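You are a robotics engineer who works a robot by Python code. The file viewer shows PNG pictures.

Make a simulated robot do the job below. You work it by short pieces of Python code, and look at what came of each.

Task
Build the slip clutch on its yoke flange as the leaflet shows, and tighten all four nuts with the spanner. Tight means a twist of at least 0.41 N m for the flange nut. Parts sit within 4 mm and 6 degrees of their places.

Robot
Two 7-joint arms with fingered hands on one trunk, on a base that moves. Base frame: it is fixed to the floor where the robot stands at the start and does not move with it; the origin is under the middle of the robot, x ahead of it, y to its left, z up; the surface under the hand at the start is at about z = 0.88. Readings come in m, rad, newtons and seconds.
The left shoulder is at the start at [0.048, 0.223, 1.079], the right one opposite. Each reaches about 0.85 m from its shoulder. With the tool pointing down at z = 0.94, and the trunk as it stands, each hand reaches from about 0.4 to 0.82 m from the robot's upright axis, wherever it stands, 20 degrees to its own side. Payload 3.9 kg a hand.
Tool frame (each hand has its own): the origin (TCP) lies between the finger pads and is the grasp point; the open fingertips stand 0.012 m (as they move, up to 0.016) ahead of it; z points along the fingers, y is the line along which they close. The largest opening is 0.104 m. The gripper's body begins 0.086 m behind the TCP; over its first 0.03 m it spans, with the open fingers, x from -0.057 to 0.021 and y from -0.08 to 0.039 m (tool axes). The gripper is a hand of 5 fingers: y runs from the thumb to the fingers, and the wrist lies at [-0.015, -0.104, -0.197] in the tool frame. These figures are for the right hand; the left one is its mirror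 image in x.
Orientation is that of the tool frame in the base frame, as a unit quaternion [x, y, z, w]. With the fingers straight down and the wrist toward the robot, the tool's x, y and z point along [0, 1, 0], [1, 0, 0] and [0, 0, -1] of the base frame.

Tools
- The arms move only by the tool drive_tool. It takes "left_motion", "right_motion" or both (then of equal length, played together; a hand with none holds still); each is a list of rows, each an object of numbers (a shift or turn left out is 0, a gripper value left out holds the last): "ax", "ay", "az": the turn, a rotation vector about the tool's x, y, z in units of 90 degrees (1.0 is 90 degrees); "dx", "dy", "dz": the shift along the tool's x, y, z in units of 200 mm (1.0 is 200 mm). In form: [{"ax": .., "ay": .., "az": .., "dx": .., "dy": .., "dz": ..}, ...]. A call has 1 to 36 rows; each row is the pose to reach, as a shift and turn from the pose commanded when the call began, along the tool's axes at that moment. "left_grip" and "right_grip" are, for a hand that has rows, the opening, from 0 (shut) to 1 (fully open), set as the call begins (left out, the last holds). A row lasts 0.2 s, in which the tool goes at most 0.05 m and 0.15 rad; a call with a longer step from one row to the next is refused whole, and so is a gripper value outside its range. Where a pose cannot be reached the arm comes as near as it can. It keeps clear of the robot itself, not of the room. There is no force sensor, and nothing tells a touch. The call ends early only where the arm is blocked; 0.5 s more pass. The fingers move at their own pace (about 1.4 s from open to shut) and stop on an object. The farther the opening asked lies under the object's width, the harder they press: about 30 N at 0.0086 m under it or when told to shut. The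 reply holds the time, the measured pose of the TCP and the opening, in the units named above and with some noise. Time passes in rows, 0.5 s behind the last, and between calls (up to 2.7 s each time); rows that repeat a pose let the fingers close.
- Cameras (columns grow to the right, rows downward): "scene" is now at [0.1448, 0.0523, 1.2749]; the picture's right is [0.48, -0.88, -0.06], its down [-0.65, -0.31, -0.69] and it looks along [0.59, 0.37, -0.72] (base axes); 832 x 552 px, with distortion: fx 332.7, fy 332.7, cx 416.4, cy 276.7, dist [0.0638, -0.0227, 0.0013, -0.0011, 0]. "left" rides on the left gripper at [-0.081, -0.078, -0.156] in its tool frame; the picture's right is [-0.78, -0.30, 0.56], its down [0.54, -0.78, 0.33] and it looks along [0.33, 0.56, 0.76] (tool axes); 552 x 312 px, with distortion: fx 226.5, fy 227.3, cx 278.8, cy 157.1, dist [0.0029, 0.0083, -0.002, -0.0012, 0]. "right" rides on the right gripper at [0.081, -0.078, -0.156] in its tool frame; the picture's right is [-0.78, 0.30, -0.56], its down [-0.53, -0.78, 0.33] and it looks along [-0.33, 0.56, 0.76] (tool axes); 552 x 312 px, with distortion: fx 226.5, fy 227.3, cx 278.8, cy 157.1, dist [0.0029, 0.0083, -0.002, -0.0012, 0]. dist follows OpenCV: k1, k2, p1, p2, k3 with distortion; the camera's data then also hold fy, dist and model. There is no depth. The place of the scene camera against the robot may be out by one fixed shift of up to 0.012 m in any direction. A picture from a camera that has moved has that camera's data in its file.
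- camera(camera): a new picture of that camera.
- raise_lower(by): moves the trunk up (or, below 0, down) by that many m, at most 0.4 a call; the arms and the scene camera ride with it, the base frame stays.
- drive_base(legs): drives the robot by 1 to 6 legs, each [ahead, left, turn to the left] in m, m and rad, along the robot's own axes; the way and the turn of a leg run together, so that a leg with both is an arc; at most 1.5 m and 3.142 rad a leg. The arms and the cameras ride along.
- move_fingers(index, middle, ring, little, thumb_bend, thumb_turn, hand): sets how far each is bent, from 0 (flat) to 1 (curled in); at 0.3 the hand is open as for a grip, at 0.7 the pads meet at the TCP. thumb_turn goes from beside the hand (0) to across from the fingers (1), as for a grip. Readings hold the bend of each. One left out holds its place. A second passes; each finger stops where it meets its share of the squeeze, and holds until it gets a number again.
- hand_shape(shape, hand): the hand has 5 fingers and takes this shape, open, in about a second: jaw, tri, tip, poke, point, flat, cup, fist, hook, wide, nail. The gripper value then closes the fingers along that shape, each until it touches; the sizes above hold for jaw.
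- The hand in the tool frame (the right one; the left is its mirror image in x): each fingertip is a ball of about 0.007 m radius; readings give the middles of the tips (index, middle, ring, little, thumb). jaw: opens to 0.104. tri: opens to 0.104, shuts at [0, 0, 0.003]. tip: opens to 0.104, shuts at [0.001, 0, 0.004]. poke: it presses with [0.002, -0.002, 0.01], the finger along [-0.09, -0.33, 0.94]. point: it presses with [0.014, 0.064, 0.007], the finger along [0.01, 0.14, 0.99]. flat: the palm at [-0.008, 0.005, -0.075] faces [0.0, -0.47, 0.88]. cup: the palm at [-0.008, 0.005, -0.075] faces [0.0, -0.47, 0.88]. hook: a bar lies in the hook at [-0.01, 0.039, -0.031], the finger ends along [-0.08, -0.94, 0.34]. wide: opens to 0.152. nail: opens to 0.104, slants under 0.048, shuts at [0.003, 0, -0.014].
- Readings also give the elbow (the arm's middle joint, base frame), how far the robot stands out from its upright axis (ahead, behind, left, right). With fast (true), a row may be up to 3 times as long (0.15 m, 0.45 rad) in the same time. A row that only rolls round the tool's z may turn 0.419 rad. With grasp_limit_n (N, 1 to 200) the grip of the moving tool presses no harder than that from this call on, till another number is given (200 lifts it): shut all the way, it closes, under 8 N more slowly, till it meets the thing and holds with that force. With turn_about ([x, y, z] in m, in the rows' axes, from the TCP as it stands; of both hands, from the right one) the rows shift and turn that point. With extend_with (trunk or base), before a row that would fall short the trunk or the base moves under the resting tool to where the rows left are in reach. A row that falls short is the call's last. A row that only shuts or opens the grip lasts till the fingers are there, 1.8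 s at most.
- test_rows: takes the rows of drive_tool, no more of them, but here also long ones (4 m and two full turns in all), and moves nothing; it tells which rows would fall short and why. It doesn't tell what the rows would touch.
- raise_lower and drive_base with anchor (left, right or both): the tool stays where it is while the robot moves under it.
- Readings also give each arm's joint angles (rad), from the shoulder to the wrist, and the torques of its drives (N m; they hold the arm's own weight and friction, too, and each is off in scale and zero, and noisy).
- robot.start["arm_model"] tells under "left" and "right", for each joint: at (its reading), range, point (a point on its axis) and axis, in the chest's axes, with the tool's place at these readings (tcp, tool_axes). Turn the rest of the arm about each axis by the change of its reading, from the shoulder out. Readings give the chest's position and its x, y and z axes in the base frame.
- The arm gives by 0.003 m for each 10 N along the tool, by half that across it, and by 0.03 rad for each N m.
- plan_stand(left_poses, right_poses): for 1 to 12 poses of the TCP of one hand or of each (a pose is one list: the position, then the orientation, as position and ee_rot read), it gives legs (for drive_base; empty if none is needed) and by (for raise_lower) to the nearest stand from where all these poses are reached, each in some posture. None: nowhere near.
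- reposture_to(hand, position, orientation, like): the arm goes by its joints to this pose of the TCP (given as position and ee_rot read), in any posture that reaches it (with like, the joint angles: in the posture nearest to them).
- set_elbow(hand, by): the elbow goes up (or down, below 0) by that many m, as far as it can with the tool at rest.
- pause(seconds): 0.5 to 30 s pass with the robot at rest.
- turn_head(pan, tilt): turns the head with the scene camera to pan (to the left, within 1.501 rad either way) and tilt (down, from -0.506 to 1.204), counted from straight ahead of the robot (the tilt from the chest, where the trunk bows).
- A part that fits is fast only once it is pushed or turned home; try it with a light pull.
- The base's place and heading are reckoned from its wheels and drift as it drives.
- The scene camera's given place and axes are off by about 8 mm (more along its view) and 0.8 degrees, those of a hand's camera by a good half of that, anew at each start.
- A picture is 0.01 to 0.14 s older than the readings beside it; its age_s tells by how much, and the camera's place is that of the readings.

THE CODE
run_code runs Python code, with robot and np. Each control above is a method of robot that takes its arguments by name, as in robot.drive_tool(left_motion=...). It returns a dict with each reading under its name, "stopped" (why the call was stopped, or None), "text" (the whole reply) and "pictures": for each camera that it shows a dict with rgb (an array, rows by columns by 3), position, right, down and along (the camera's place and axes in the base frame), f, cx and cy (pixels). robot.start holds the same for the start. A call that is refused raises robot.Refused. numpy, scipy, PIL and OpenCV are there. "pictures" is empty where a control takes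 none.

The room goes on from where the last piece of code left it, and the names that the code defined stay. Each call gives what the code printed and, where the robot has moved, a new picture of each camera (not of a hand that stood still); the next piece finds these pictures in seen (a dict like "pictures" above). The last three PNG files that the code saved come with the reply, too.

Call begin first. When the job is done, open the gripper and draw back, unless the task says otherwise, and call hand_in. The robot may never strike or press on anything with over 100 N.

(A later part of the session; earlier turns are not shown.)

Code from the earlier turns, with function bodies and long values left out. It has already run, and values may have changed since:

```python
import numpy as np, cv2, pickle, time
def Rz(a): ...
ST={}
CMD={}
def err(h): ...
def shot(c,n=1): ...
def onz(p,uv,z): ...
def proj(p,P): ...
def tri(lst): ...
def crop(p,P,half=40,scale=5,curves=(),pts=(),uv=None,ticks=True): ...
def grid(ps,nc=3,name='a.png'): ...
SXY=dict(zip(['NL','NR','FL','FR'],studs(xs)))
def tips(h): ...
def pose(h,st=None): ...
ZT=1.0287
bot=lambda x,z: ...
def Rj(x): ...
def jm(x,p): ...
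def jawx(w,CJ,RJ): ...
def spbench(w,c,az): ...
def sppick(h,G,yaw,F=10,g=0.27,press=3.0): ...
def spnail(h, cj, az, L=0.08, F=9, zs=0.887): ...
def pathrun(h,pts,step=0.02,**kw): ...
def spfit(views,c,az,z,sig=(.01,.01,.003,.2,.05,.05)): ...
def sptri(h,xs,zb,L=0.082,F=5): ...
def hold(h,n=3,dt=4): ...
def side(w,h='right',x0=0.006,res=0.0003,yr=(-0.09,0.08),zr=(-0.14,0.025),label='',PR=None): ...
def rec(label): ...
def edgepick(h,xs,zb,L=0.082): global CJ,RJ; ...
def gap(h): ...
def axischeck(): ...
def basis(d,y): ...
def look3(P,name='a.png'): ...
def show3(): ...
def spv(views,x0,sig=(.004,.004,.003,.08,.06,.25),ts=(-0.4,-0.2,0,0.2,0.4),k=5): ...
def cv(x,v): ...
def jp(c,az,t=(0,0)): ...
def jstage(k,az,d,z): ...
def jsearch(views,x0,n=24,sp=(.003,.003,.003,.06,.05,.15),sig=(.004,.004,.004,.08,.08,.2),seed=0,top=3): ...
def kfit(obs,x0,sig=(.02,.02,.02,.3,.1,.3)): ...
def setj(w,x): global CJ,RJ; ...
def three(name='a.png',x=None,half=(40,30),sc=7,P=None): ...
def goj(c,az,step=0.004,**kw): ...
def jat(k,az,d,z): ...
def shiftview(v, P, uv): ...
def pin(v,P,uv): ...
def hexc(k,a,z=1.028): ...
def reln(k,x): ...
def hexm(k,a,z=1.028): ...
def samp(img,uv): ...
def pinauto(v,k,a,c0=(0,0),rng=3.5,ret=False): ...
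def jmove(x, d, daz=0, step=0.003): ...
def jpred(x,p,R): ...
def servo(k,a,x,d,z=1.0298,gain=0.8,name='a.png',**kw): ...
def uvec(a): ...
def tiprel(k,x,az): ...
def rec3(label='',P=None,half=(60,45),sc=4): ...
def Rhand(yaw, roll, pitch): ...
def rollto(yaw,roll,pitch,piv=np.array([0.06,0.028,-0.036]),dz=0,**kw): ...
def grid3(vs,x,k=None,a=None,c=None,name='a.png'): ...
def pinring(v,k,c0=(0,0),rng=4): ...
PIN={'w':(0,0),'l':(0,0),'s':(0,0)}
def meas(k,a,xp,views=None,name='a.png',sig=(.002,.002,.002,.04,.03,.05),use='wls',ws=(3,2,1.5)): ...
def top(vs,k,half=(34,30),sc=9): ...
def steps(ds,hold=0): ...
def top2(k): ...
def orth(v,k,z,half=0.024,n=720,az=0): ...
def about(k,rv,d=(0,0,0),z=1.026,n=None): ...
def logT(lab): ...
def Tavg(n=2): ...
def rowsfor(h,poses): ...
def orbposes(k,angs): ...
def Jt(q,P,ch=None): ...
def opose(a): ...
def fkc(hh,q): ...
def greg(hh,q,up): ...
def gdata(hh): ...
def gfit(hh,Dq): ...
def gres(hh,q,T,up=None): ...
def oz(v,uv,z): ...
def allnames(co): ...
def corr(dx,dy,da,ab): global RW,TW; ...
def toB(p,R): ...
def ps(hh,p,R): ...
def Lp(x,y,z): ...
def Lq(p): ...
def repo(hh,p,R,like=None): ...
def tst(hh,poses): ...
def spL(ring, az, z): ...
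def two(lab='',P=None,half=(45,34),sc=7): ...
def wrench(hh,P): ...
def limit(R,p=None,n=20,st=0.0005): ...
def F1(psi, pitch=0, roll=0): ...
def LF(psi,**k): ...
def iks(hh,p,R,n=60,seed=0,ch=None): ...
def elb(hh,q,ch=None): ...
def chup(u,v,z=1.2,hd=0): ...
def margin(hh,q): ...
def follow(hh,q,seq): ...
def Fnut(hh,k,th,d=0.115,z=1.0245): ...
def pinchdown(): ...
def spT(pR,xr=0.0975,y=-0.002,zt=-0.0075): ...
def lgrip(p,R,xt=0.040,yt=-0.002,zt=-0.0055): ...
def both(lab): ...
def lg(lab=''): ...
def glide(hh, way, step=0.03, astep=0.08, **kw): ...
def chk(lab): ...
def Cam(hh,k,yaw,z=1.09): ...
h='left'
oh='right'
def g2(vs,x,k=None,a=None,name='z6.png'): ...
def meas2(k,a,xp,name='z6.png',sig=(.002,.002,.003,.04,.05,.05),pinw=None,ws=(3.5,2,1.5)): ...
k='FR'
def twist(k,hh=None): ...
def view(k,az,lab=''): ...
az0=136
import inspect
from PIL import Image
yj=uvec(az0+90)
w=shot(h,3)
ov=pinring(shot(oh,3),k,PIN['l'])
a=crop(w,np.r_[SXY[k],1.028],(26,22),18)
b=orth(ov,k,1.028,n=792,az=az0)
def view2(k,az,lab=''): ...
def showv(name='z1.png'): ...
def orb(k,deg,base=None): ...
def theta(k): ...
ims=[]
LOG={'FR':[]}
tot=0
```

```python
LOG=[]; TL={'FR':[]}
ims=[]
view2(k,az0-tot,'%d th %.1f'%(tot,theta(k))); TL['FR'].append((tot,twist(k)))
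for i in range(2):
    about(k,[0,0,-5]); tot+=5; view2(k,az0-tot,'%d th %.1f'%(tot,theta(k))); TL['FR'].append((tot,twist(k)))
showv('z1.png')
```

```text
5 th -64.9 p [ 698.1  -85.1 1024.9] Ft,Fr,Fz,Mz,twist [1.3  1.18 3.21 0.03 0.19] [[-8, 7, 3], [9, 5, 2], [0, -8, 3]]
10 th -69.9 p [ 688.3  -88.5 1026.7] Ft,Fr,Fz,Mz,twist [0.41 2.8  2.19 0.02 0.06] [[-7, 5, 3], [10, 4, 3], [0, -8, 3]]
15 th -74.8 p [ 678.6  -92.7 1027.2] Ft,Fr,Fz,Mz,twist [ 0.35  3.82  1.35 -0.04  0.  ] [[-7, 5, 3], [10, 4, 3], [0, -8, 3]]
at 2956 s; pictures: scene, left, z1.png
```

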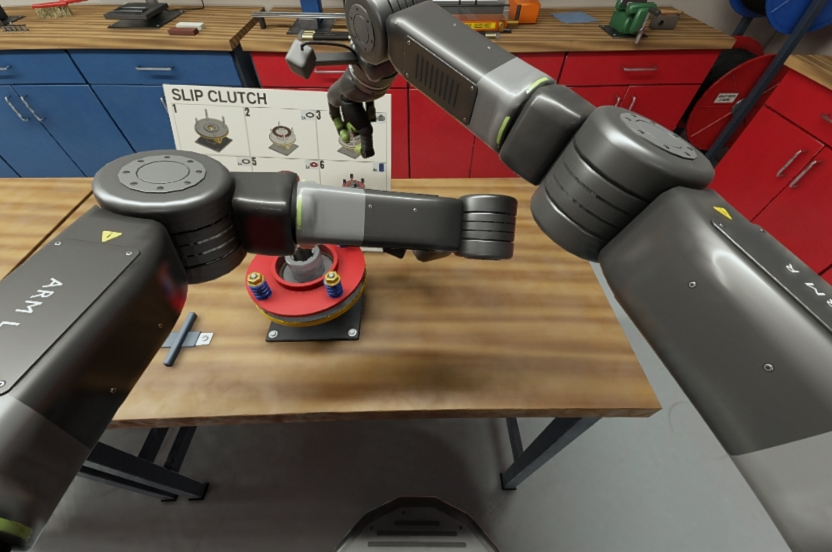

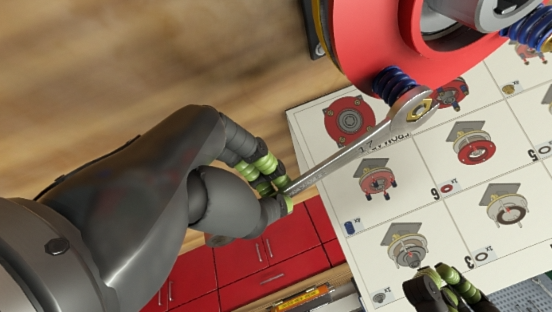

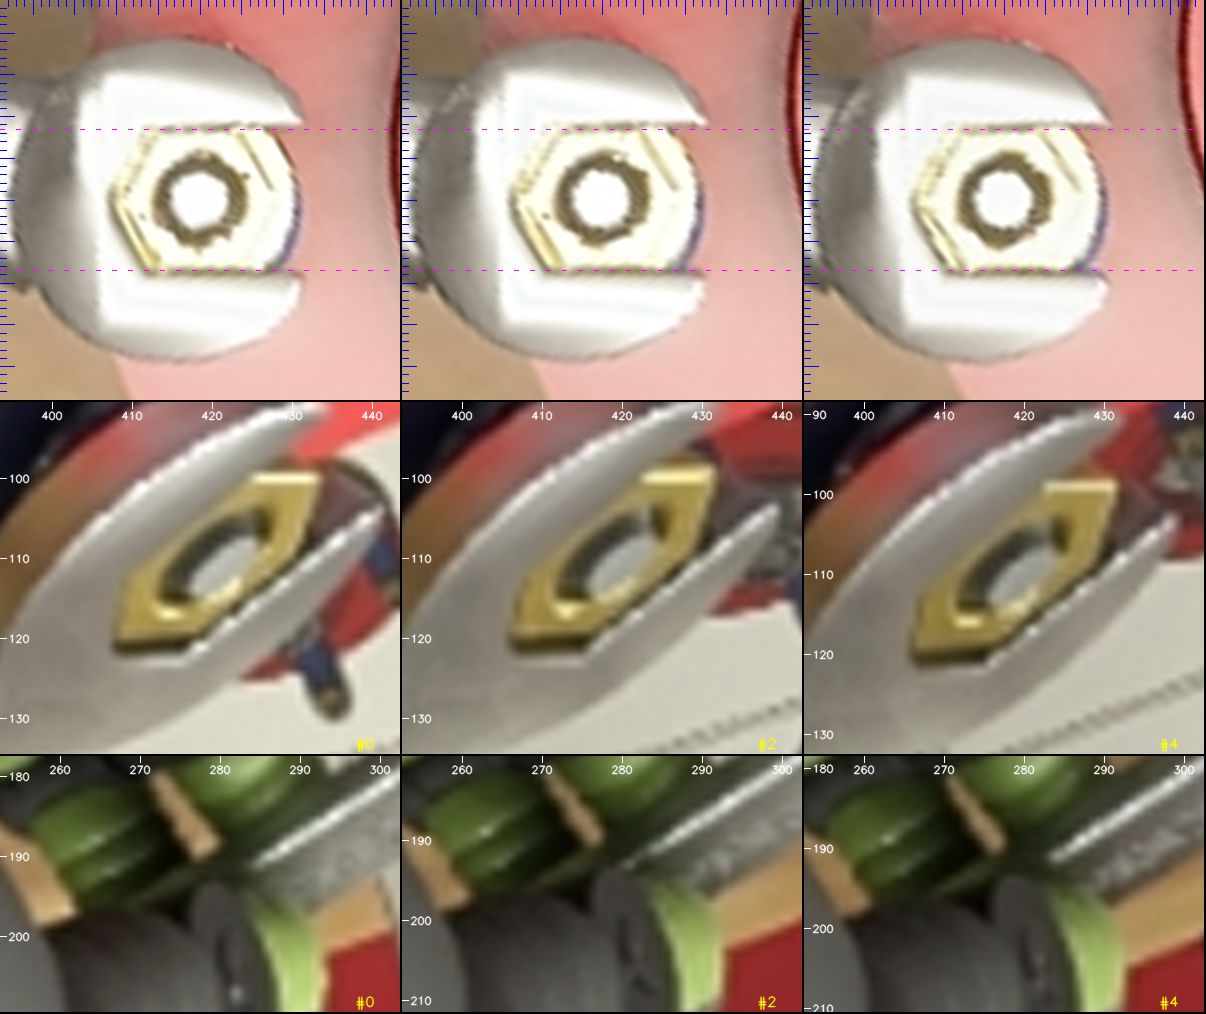

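```python
JL=[]
def jlog(tag,tot):
    JL.append(dict(tag=tag,tot=tot,q=np.array(ST[h+'_joint angles']),T=np.array(ST[h+'_joint torques']),g=gres(h,np.array(ST[h+'_joint angles']),ST[h+'_joint torques']),tw=twist(k),p=pose(h)[0].copy(),cmd=(CMD[h][0].copy(),CMD[h][1].copy()),e=err(h),h=h,k=k))
jlog('FR1',tot); ims=[]
for i in range(4):
    about(k,[0,0,-5]); tot+=5; jlog('FR1',tot); view2(k,az0-tot,'%d th %.1f'%(tot,theta(k))); print('    g',JL[-1]['g'].round(2),err(h))
showv('z1.png')
```

```text
20 th -79.3 p [ 669.2  -93.7 1026.4] Ft,Fr,Fz,Mz,twist [1.38 3.15 2.33 0.05 0.21] [[-7, 5, 3], [10, 4, 3], [0, -8, 3]]
    g [ 1.11 -1.27  1.52  1.03 -0.27 -0.61 -0.15] (array([ 1.7706,  1.8162, -0.0843]), array([-0.0411,  0.1671,  0.2373]))
25 th -85.0 p [ 657.4  -94.8 1027.3] Ft,Fr,Fz,Mz,twist [1.68 3.32 2.61 0.05 0.25] [[-7, 5, 3], [10, 4, 3], [0, -8, 3]]
    g [ 0.57 -1.52  1.57  1.22 -0.4  -0.58 -0.14] (array([0.5409, 2.0762, 0.8157]), array([0.1292, 0.1274, 0.3616]))
30 th -89.7 p [ 647.5  -96.  1025.8] Ft,Fr,Fz,Mz,twist [1.69 3.16 2.41 0.09 0.29] [[-7, 5, 3], [10, 4, 3], [0, -8, 3]]
    g [ 0.74 -1.36  1.42  1.28 -0.29 -0.61 -0.2 ] (array([ 1.2275,  1.3134, -0.6843]), array([0.0217, 0.1648, 0.5071]))
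35 th -94.1 p [ 638.5  -95.  1026.7] Ft,Fr,Fz,Mz,twist [1.1  2.67 1.87 0.07 0.2 ] [[-7, 5, 3], [10, 4, 3], [2, -8, 3]]
    g [ 0.91 -1.11  0.99  1.04 -0.29 -0.55 -0.15] (array([2.7247, 1.7873, 0.2157]), array([-0.0884,  0.2181,  0.4297]))
at 2961 s; pictures: scene, left, z1.png
```

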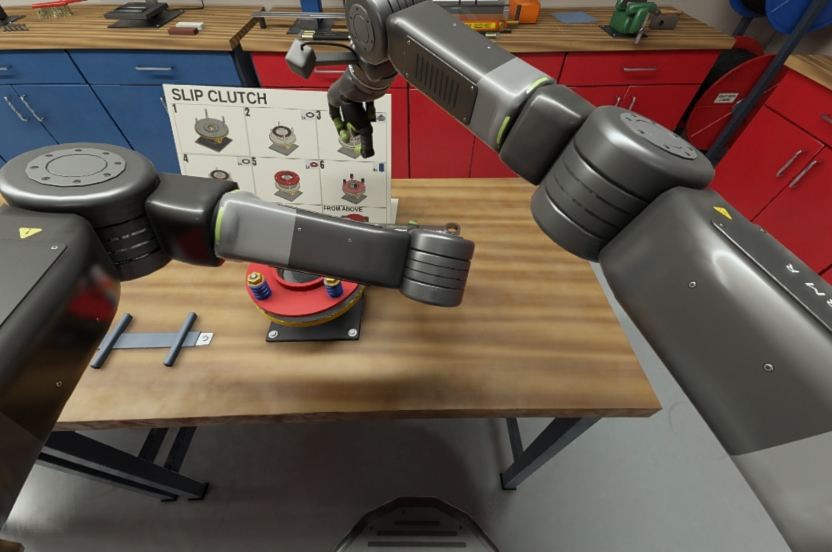

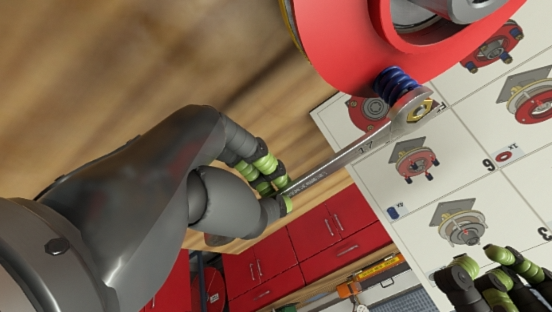

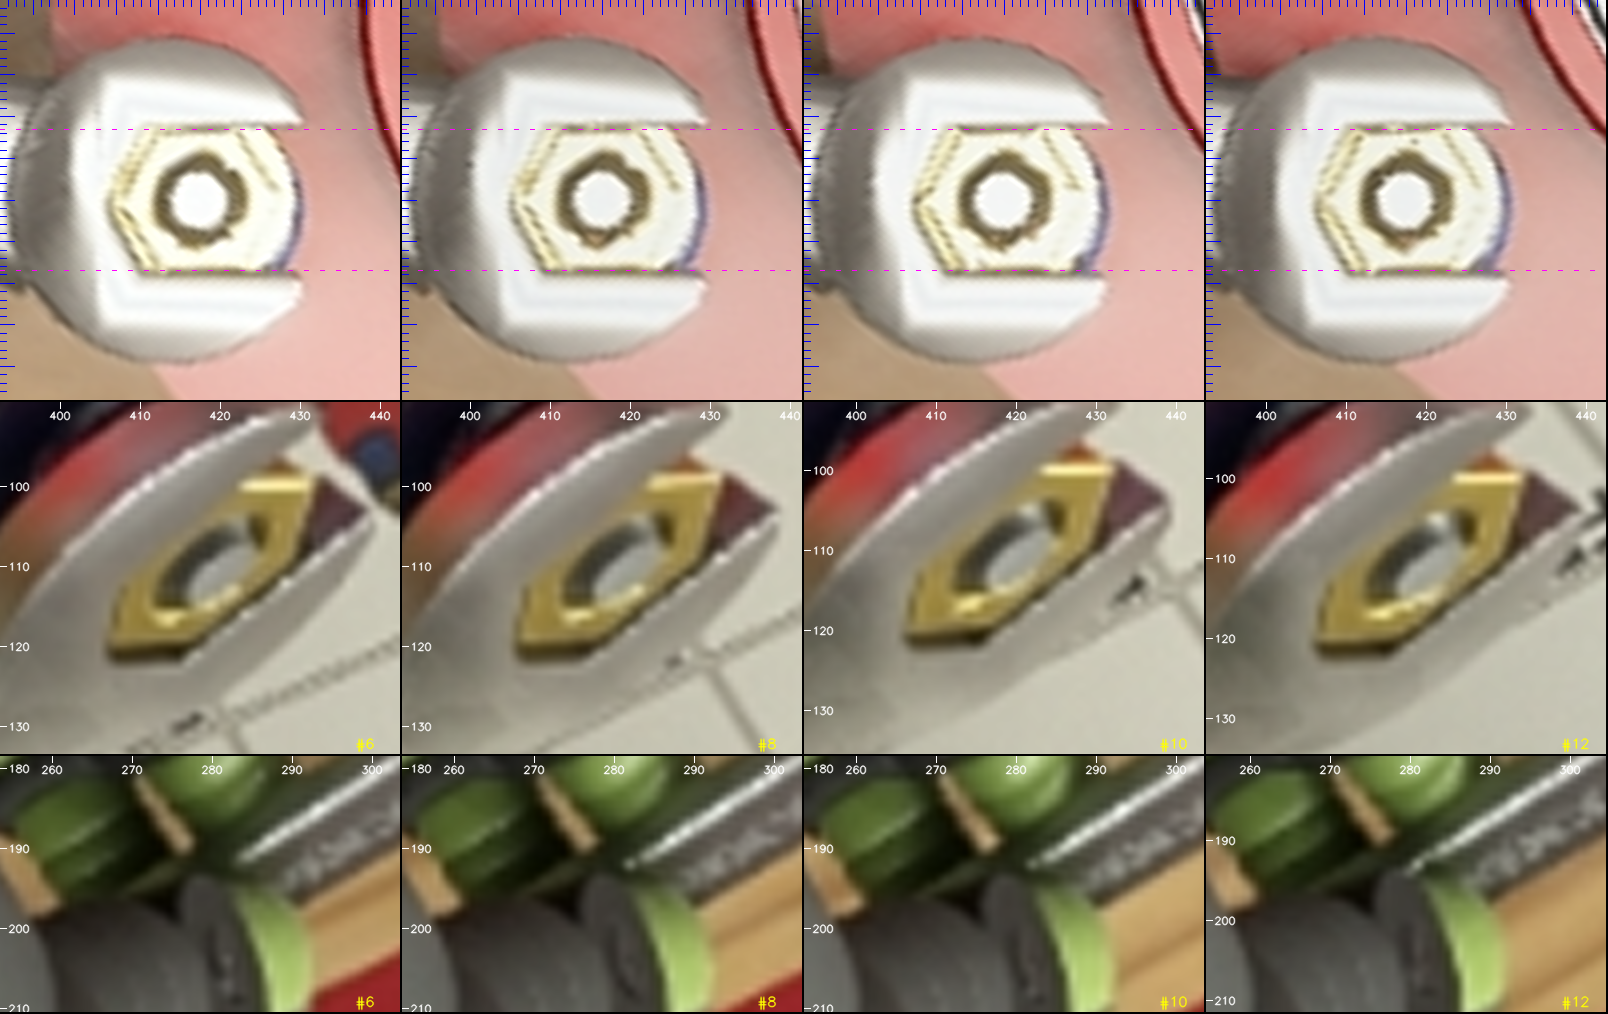

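```python
ims=[]
for i in range(5):
    about(k,[0,0,-5]); tot+=5; jlog('FR1',tot)
    if i%2==0: view2(k,az0-tot,'%d th %.1f'%(tot,theta(k)))
    print('    g',JL[-1]['g'].round(2),JL[-1]['tw'].round(2))
showv('z1.png')
```

```text
40 th -99.6 p [ 627.1  -94.2 1026.8] Ft,Fr,Fz,Mz,twist [1.3  3.12 1.74 0.06 0.22] [[-7, 5, 3], [10, 4, 3], [2, -8, 3]]
    g [ 0.56 -1.55  1.01  1.18 -0.24 -0.61 -0.19] [1.3  3.12 1.74 0.06 0.22]
    g [-0.35 -0.51  0.68  1.37 -0.21 -0.36 -0.14] [2.2  1.89 1.66 0.1  0.37]
50 th -109.5 p [ 607.3  -88.  1027.2] Ft,Fr,Fz,Mz,twist [2.18 2.29 2.18 0.09 0.35] [[-7, 5, 3], [10, 4, 3], [2, -8, 3]]
    g [ 0.48 -0.56  1.01  1.36 -0.14 -0.48 -0.15] [2.18 2.29 2.18 0.09 0.35]
    g [ 0.25 -0.79  0.75  1.46 -0.13 -0.59 -0.18] [1.83 2.72 1.71 0.09 0.31]
60 th -119.6 p [ 587.7  -80.6 1027.9] Ft,Fr,Fz,Mz,twist [3.55 2.85 2.22 0.11 0.53] [[-7, 5, 3], [10, 4, 3], [2, -8, 3]]
    g [-0.28 -0.49  0.52  2.09 -0.17 -0.56 -0.18] [3.55 2.85 2.22 0.11 0.53]
at 2967 s; pictures: scene, left, z1.png
```

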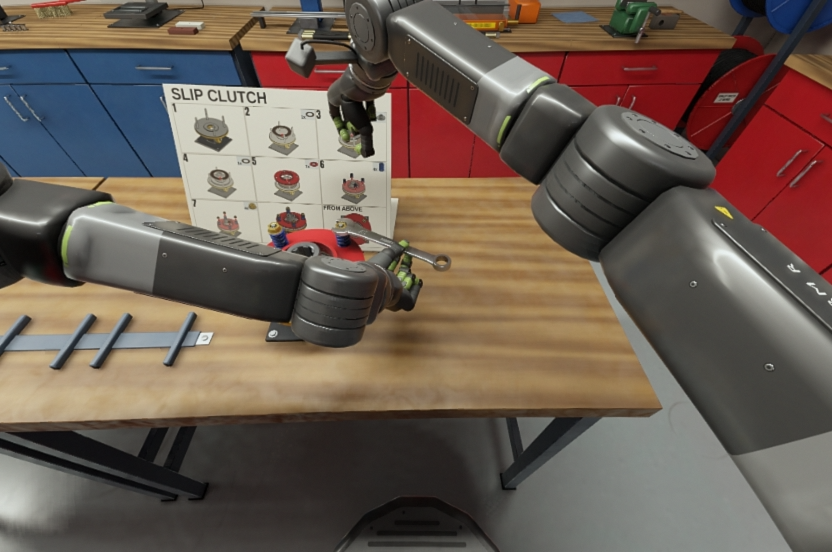

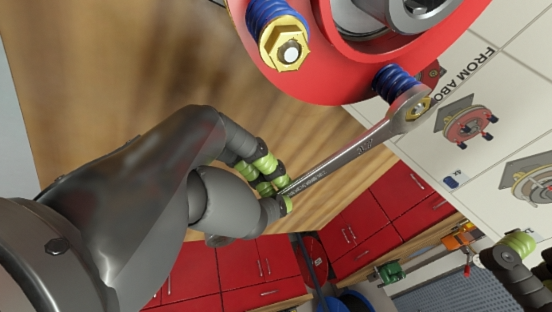

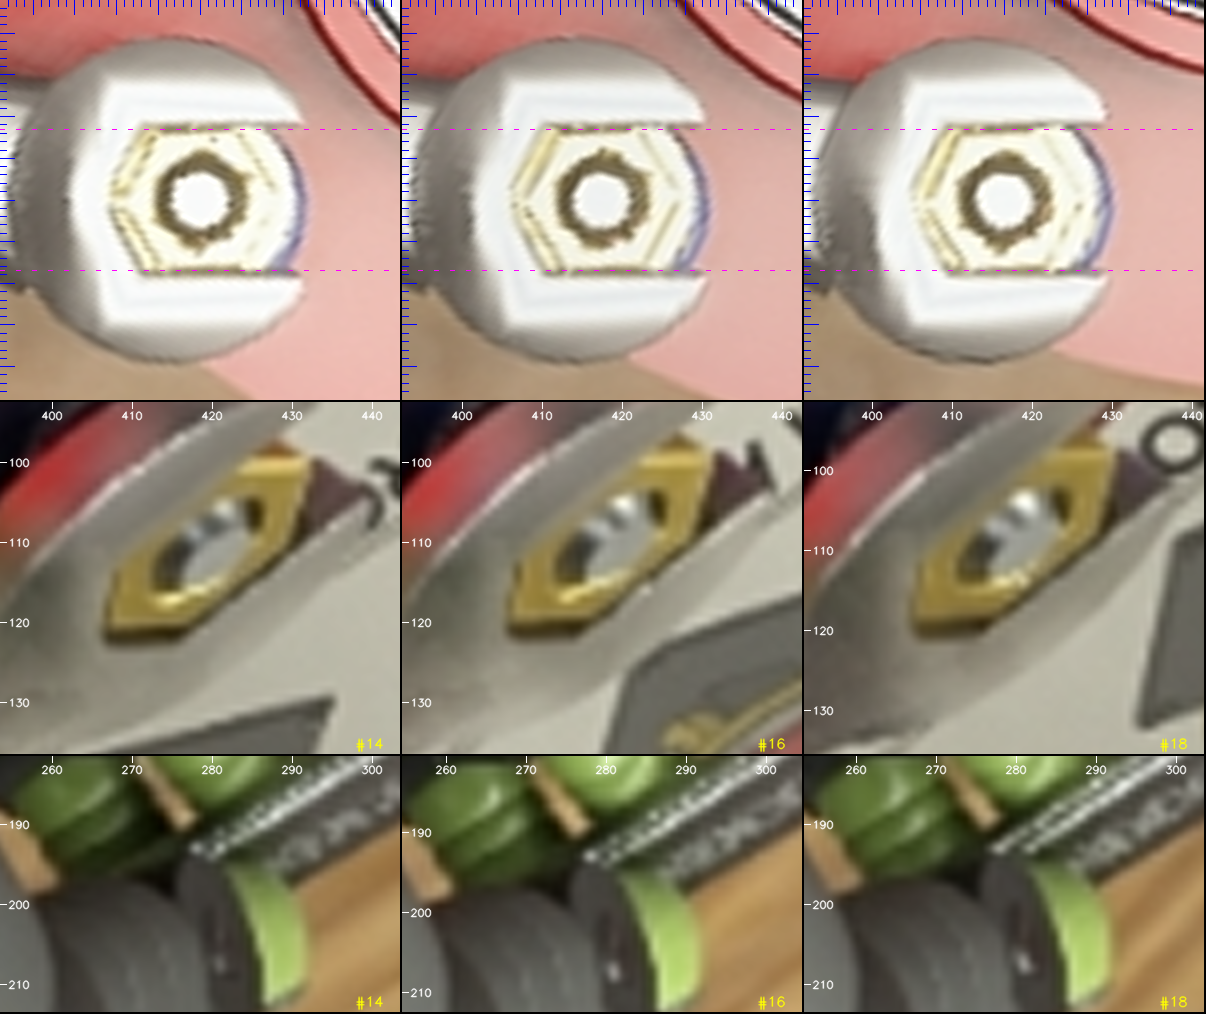

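```python
ims=[]
about(k,[0,0,-4]); tot+=4; jlog('FR1',tot); view2(k,az0-tot,'%d th %.1f'%(tot,theta(k))); print('    g',JL[-1]['g'].round(2),JL[-1]['tw'].round(2))
about(k,[0,0,4.5]); tot-=4.5; jlog('FR1b',tot); view2(k,az0-tot,'back %d th %.1f'%(tot,theta(k))); print('    g',JL[-1]['g'].round(2),JL[-1]['tw'].round(2))
PFR1=(CMD[h][0].copy(),CMD[h][1].copy())
xj=uvec(az0-tot)
steps([-0.003*xj]); view2(k,az0-tot,'out3')
showv('z1.png')
```

```text
64 th -122.7 p [ 582.   -77.4 1027.6] Ft,Fr,Fz,Mz,twist [3.55 2.01 2.26 0.09 0.52] [[-7, 5, 3], [10, 4, 3], [2, -8, 3]]
    g [ 0.59 -0.35  0.37  1.69 -0.04 -0.37 -0.16] [3.55 2.01 2.26 0.09 0.52]
back 59 th -120.0 p [ 586.4  -80.9 1027.2] Ft,Fr,Fz,Mz,twist [ 1.89 -0.39  2.17  0.07  0.29] [[-7, 5, 3], [10, 4, 3], [2, -8, 3]]
    g [ 0.24  0.6   0.49  0.47 -0.28  0.17 -0.06] [ 1.89 -0.39  2.17  0.07  0.29]
out3 p [ 586.9  -84.5 1025.9] Ft,Fr,Fz,Mz,twist [-0.16 -0.39  2.05 -0.   -0.02] [[-7, 5, 3], [10, 4, 3], [2, -8, 3]]
at 2970 s; pictures: scene, left, z1.png
```

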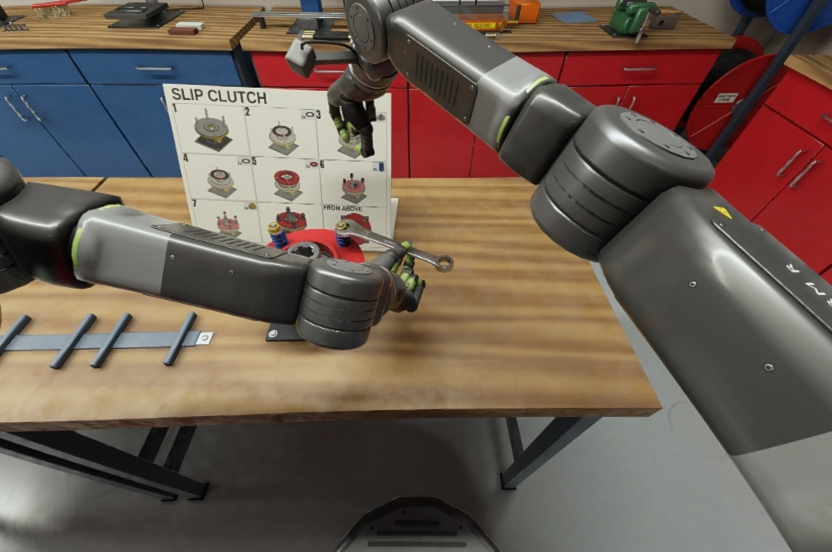

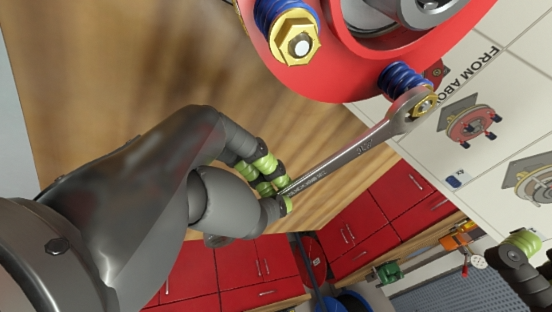

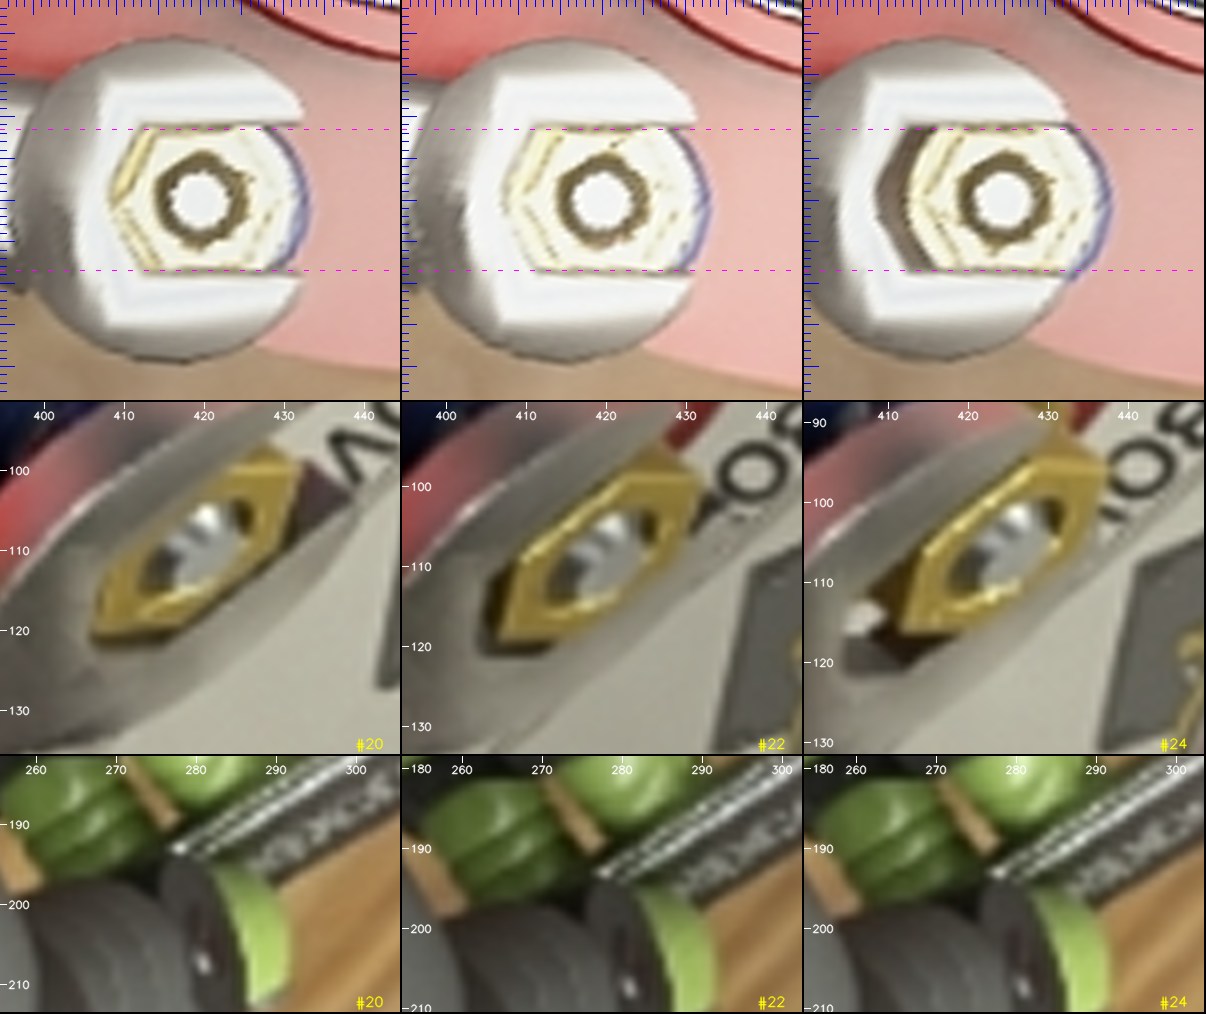

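```python
ims=[]
steps([[0,0,0.006]]); view2(k,az0-tot,'up6')
steps([[0,0,0.006]]); view2(k,az0-tot,'up12')
steps([[0,0,0.006]]); view2(k,az0-tot,'up18')
showv('z1.png')
```

```text
up6 p [ 587.7  -83.7 1034.5] Ft,Fr,Fz,Mz,twist [ 1.02 -0.42  2.9   0.12  0.24] [[-7, 7, 4], [10, 5, 2], [2, -8, 3]]
up12 p [ 587.2  -84.4 1039.4] Ft,Fr,Fz,Mz,twist [0.71 0.09 3.01 0.13 0.22] [[-7, 7, 4], [10, 5, 2], [2, -8, 3]]
up18 p [ 586.1  -83.3 1044.7] Ft,Fr,Fz,Mz,twist [-0.08 -0.23  2.53  0.1   0.09] [[-7, 7, 4], [10, 5, 2], [2, -8, 3]]
at 2974 s; pictures: scene, left, z1.png
```

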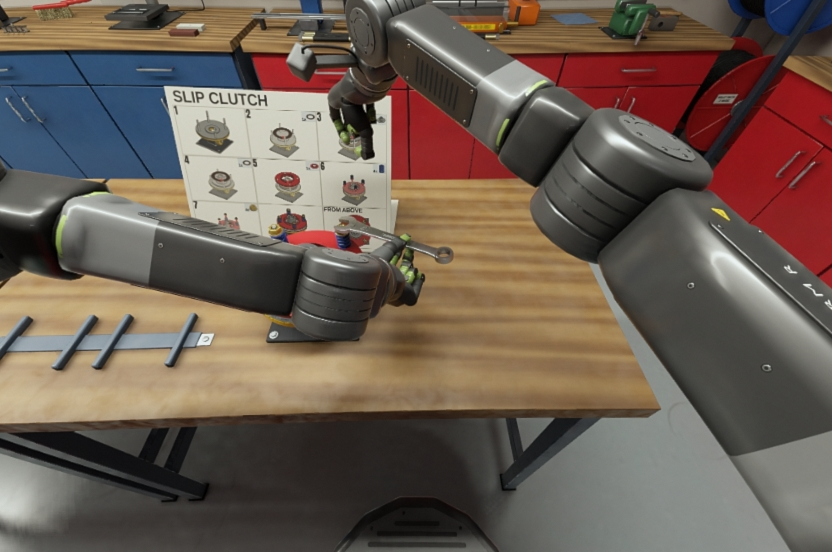

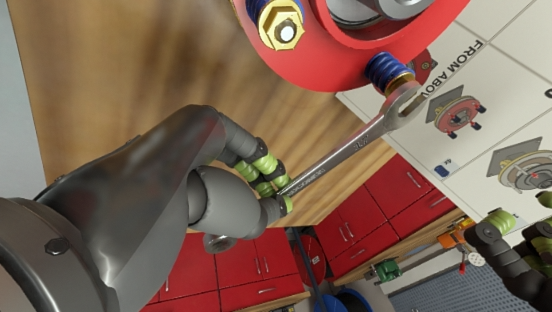

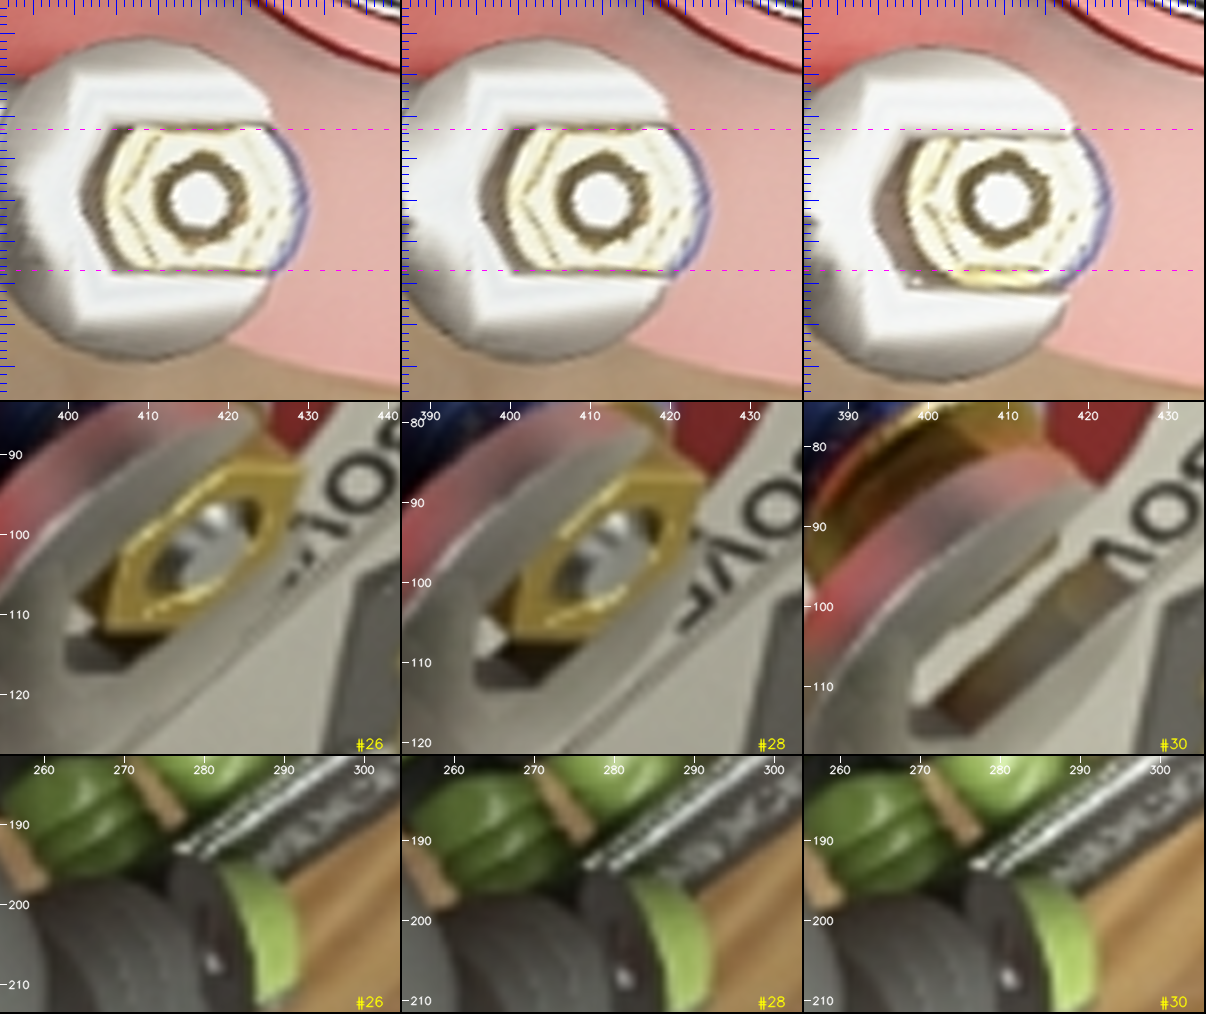

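```python
def pix2tool(v,hh,uv,y):
    p,R=pose(hh); c=v['position']; P=onz(v,np.array(uv,float),c[2]-0.1); P=np.array(P).reshape(-1)[:3]
    o=R.T@(c-p); d=R.T@(P-c); t=(y-o[1])/d[1]; return o+t*d
w=shot(h,2)
for nm,uv in [('near now',(278,192)),('near now',(300,175)),('far now',(289,196)),('far now',(302,186)),('near0',(283,192)),('near0',(302,180)),('far0',(292,198)),('far0',(302,193))]:
    print(nm,(pix2tool(w,h,uv,-0.0025)*1e3).round(1))
steps([[0,0,0.006]])
about(k,[0,0,tot],n=14); 
ims=[]; view2(k,az0,'back'); showv('z1.png')
```

```text
near now [ -5.6  -2.5 -13.2]
near now [-29.1  -2.5 -17.3]
far now [-5.8 -2.5  2.6]
far now [-21.   -2.5  -0.6]
near0 [-7.5 -2.5 -8.9]
near0 [-26.   -2.5  -9.2]
far0 [-4.9 -2.5  8.9]
far0 [-14.4  -2.5  10.5]
back p [ 709.6  -83.8 1049.5] Ft,Fr,Fz,Mz,twist [-0.63  0.05  2.23  0.04 -0.04] [[-7, 6, 3], [9, 6, 3], [2, -8, 3]]
at 2979 s; pictures: scene, left, z1.png
```

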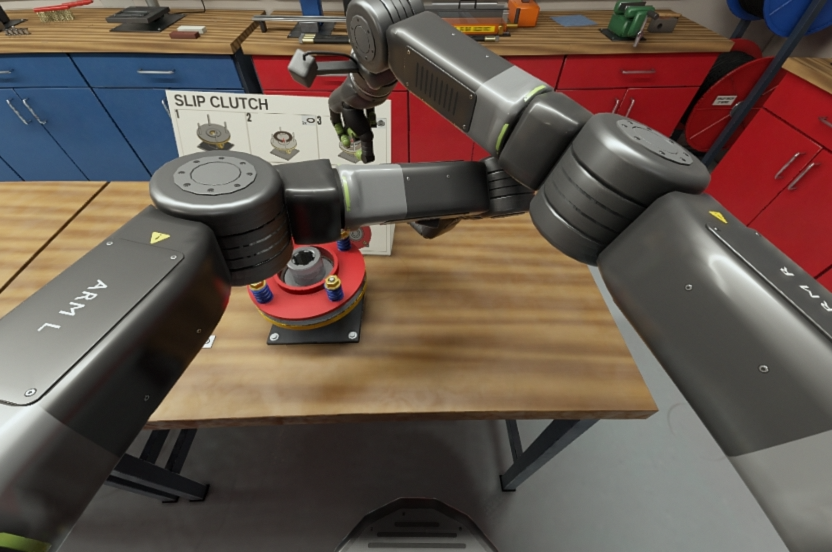

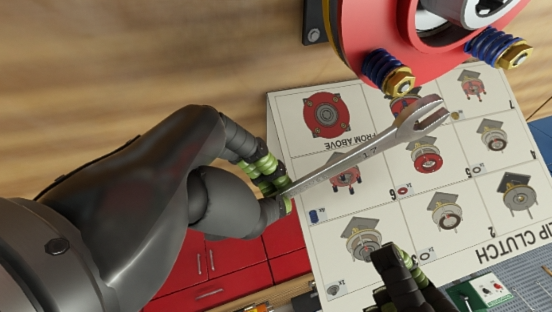

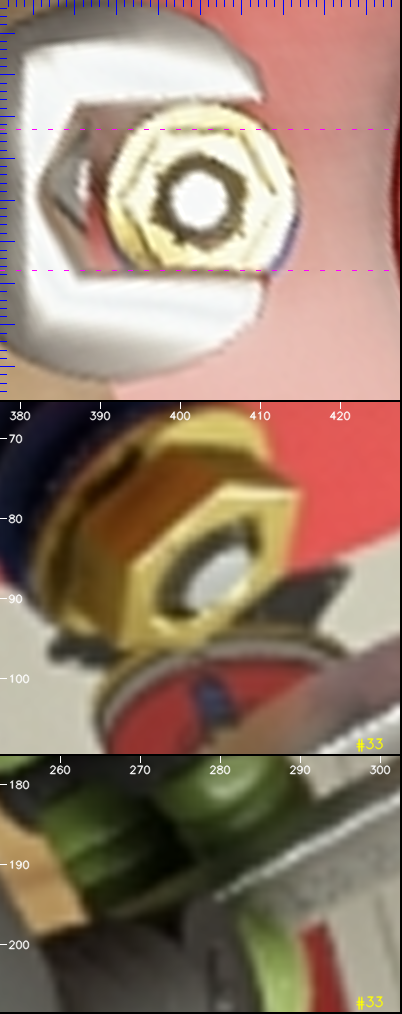

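```python
steps([[0,0,-0.008]])
t2=0
for i in range(12):
    about(k,[0,0,-5]); t2+=5; jlog('FRdry',t2); print(t2,'g',JL[-1]['g'].round(2),JL[-1]['tw'].round(2))
about(k,[0,0,-4]); t2+=4; jlog('FRdry',t2); print(t2,'g',JL[-1]['g'].round(2),JL[-1]['tw'].round(2))
about(k,[0,0,t2],n=15)
ims=[]; view2(k,az0,'back'); showv('z1.png')
```

```text
5 g [ 1.62  0.32  0.73  0.03 -0.45  0.15 -0.13] [-0.22  0.13  2.93  0.07  0.04]
10 g [ 0.98 -0.36  0.92 -0.23 -0.32  0.19 -0.09] [ 0.24  0.18  2.57 -0.    0.03]
15 g [ 1.68  0.26  0.91 -0.38 -0.46  0.08 -0.14] [-1.04  0.41  2.65  0.04 -0.09]
20 g [ 1.71  0.19  1.28 -0.06 -0.32  0.07 -0.16] [0.02 0.36 3.06 0.06 0.07]
25 g [ 1.56  0.18  0.88  0.1  -0.44  0.04 -0.13] [-0.18  0.32  2.68  0.08  0.05]
30 g [ 0.81 -0.4   0.94 -0.28 -0.38  0.21 -0.08] [-0.1   0.08  2.39 -0.01 -0.02]
35 g [ 0.73 -0.6   1.13 -0.22 -0.31  0.2  -0.12] [ 0.19  0.22  2.52 -0.    0.02]
40 g [ 1.21  0.51  0.94  0.19 -0.4   0.06 -0.16] [ 0.17 -0.05  2.56  0.11  0.13]
45 g [ 0.3  -0.36  0.65 -0.12 -0.47  0.08 -0.09] [-0.65  0.24  1.59  0.02 -0.06]
50 g [ 0.2   0.34  0.41  0.28 -0.42  0.11 -0.01] [ 0.57 -0.21  1.7   0.03  0.1 ]
55 g [ 1.14  0.32  1.03 -0.05 -0.26  0.   -0.14] [-0.07 -0.05  2.1   0.08  0.07]
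60 g [ 1.13 -0.24  0.58  0.22 -0.26  0.07 -0.09] [0.77 0.04 1.97 0.04 0.13]
64 g [ 1.13  0.18  0.48 -0.27 -0.24 -0.02 -0.16] [-0.85 -0.33  1.02  0.1  -0.01]
back p [ 709.9  -83.6 1042.9] Ft,Fr,Fz,Mz,twist [ 0.32 -0.22  2.89  0.06  0.1 ] [[-8, 7, 4], [8, 6, 3], [-1, -8, 4]]
at 3000 s; pictures: scene, left, z1.png
```

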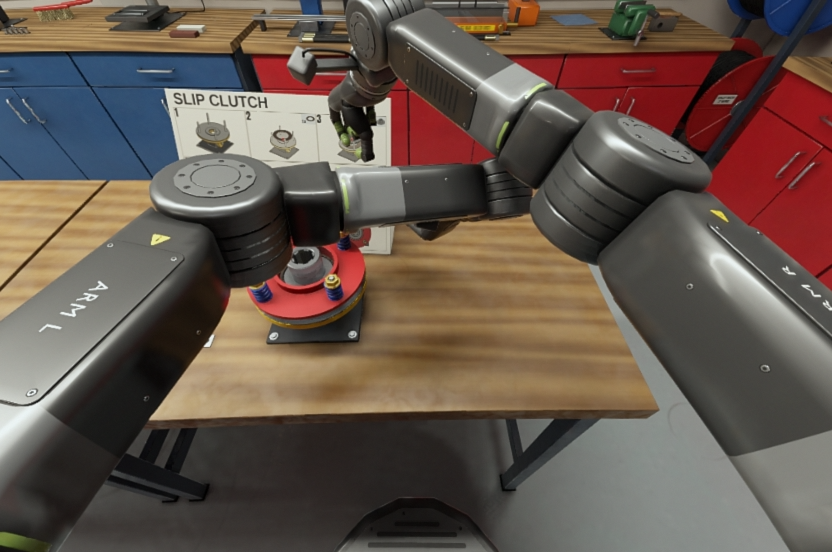

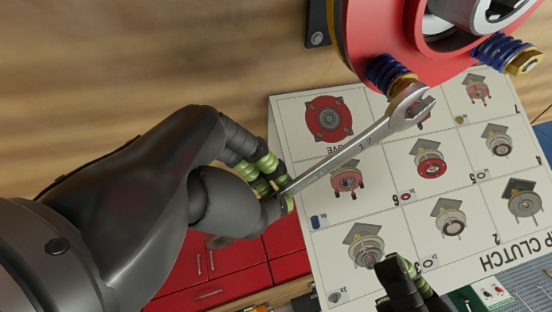

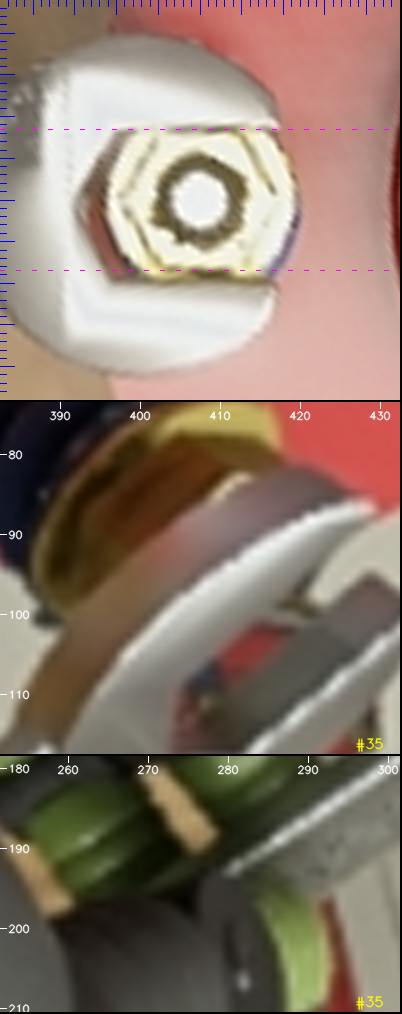

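```python
xj=uvec(az0); yj=uvec(az0+90); ims=[]
steps([0.002*xj+[0,0,-0.004]]); view2(k,az0,'a')
steps([[0,0,-0.002]]); view2(k,az0,'b')
showv('z1.png')
```

```text
a p [ 709.5  -81.9 1039. ] Ft,Fr,Fz,Mz,twist [ 0.28 -0.31  2.94  0.05  0.09] [[-8, 7, 4], [10, 5, 4], [0, -8, 3]]
b p [ 708.7  -79.5 1038.5] Ft,Fr,Fz,Mz,twist [-0.67  0.75  2.5  -0.01 -0.09] [[-8, 7, 4], [10, 5, 4], [0, -8, 3]]
at 3002 s; pictures: scene, left, z1.png
```

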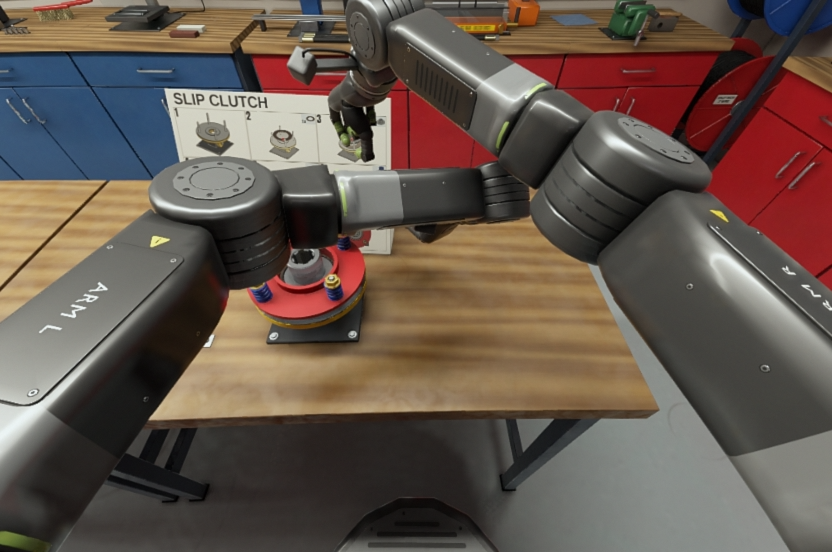

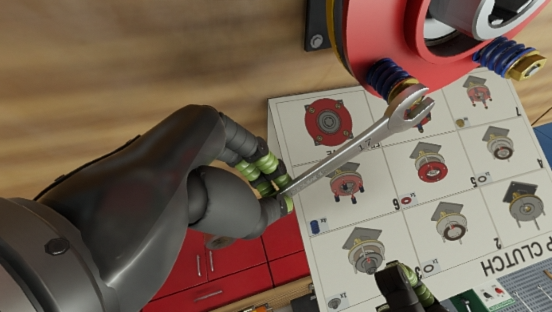

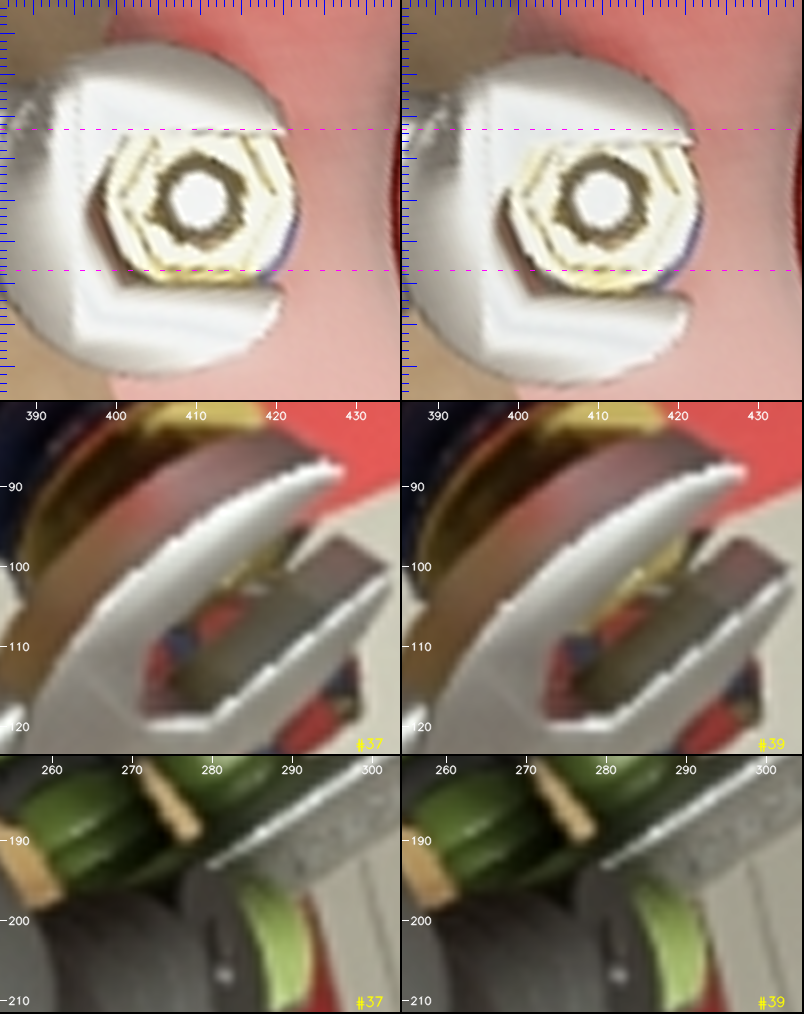

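```python
ims=[]
steps([0.0008*yj+[0,0,-0.002]]); view2(k,az0,'a')
steps([[0,0,-0.003]]); view2(k,az0,'b')
showv('z1.png')
```

```text
a p [ 710.8  -81.3 1035.6] Ft,Fr,Fz,Mz,twist [-0.33  0.6   2.44 -0.02 -0.06] [[-8, 7, 4], [10, 6, 3], [0, -8, 3]]
b p [ 709.6  -81.2 1031.1] Ft,Fr,Fz,Mz,twist [-0.16  0.31  2.04 -0.   -0.02] [[-8, 6, 3], [8, 6, 3], [0, -8, 3]]
at 3003 s; pictures: scene, left, z1.png
```

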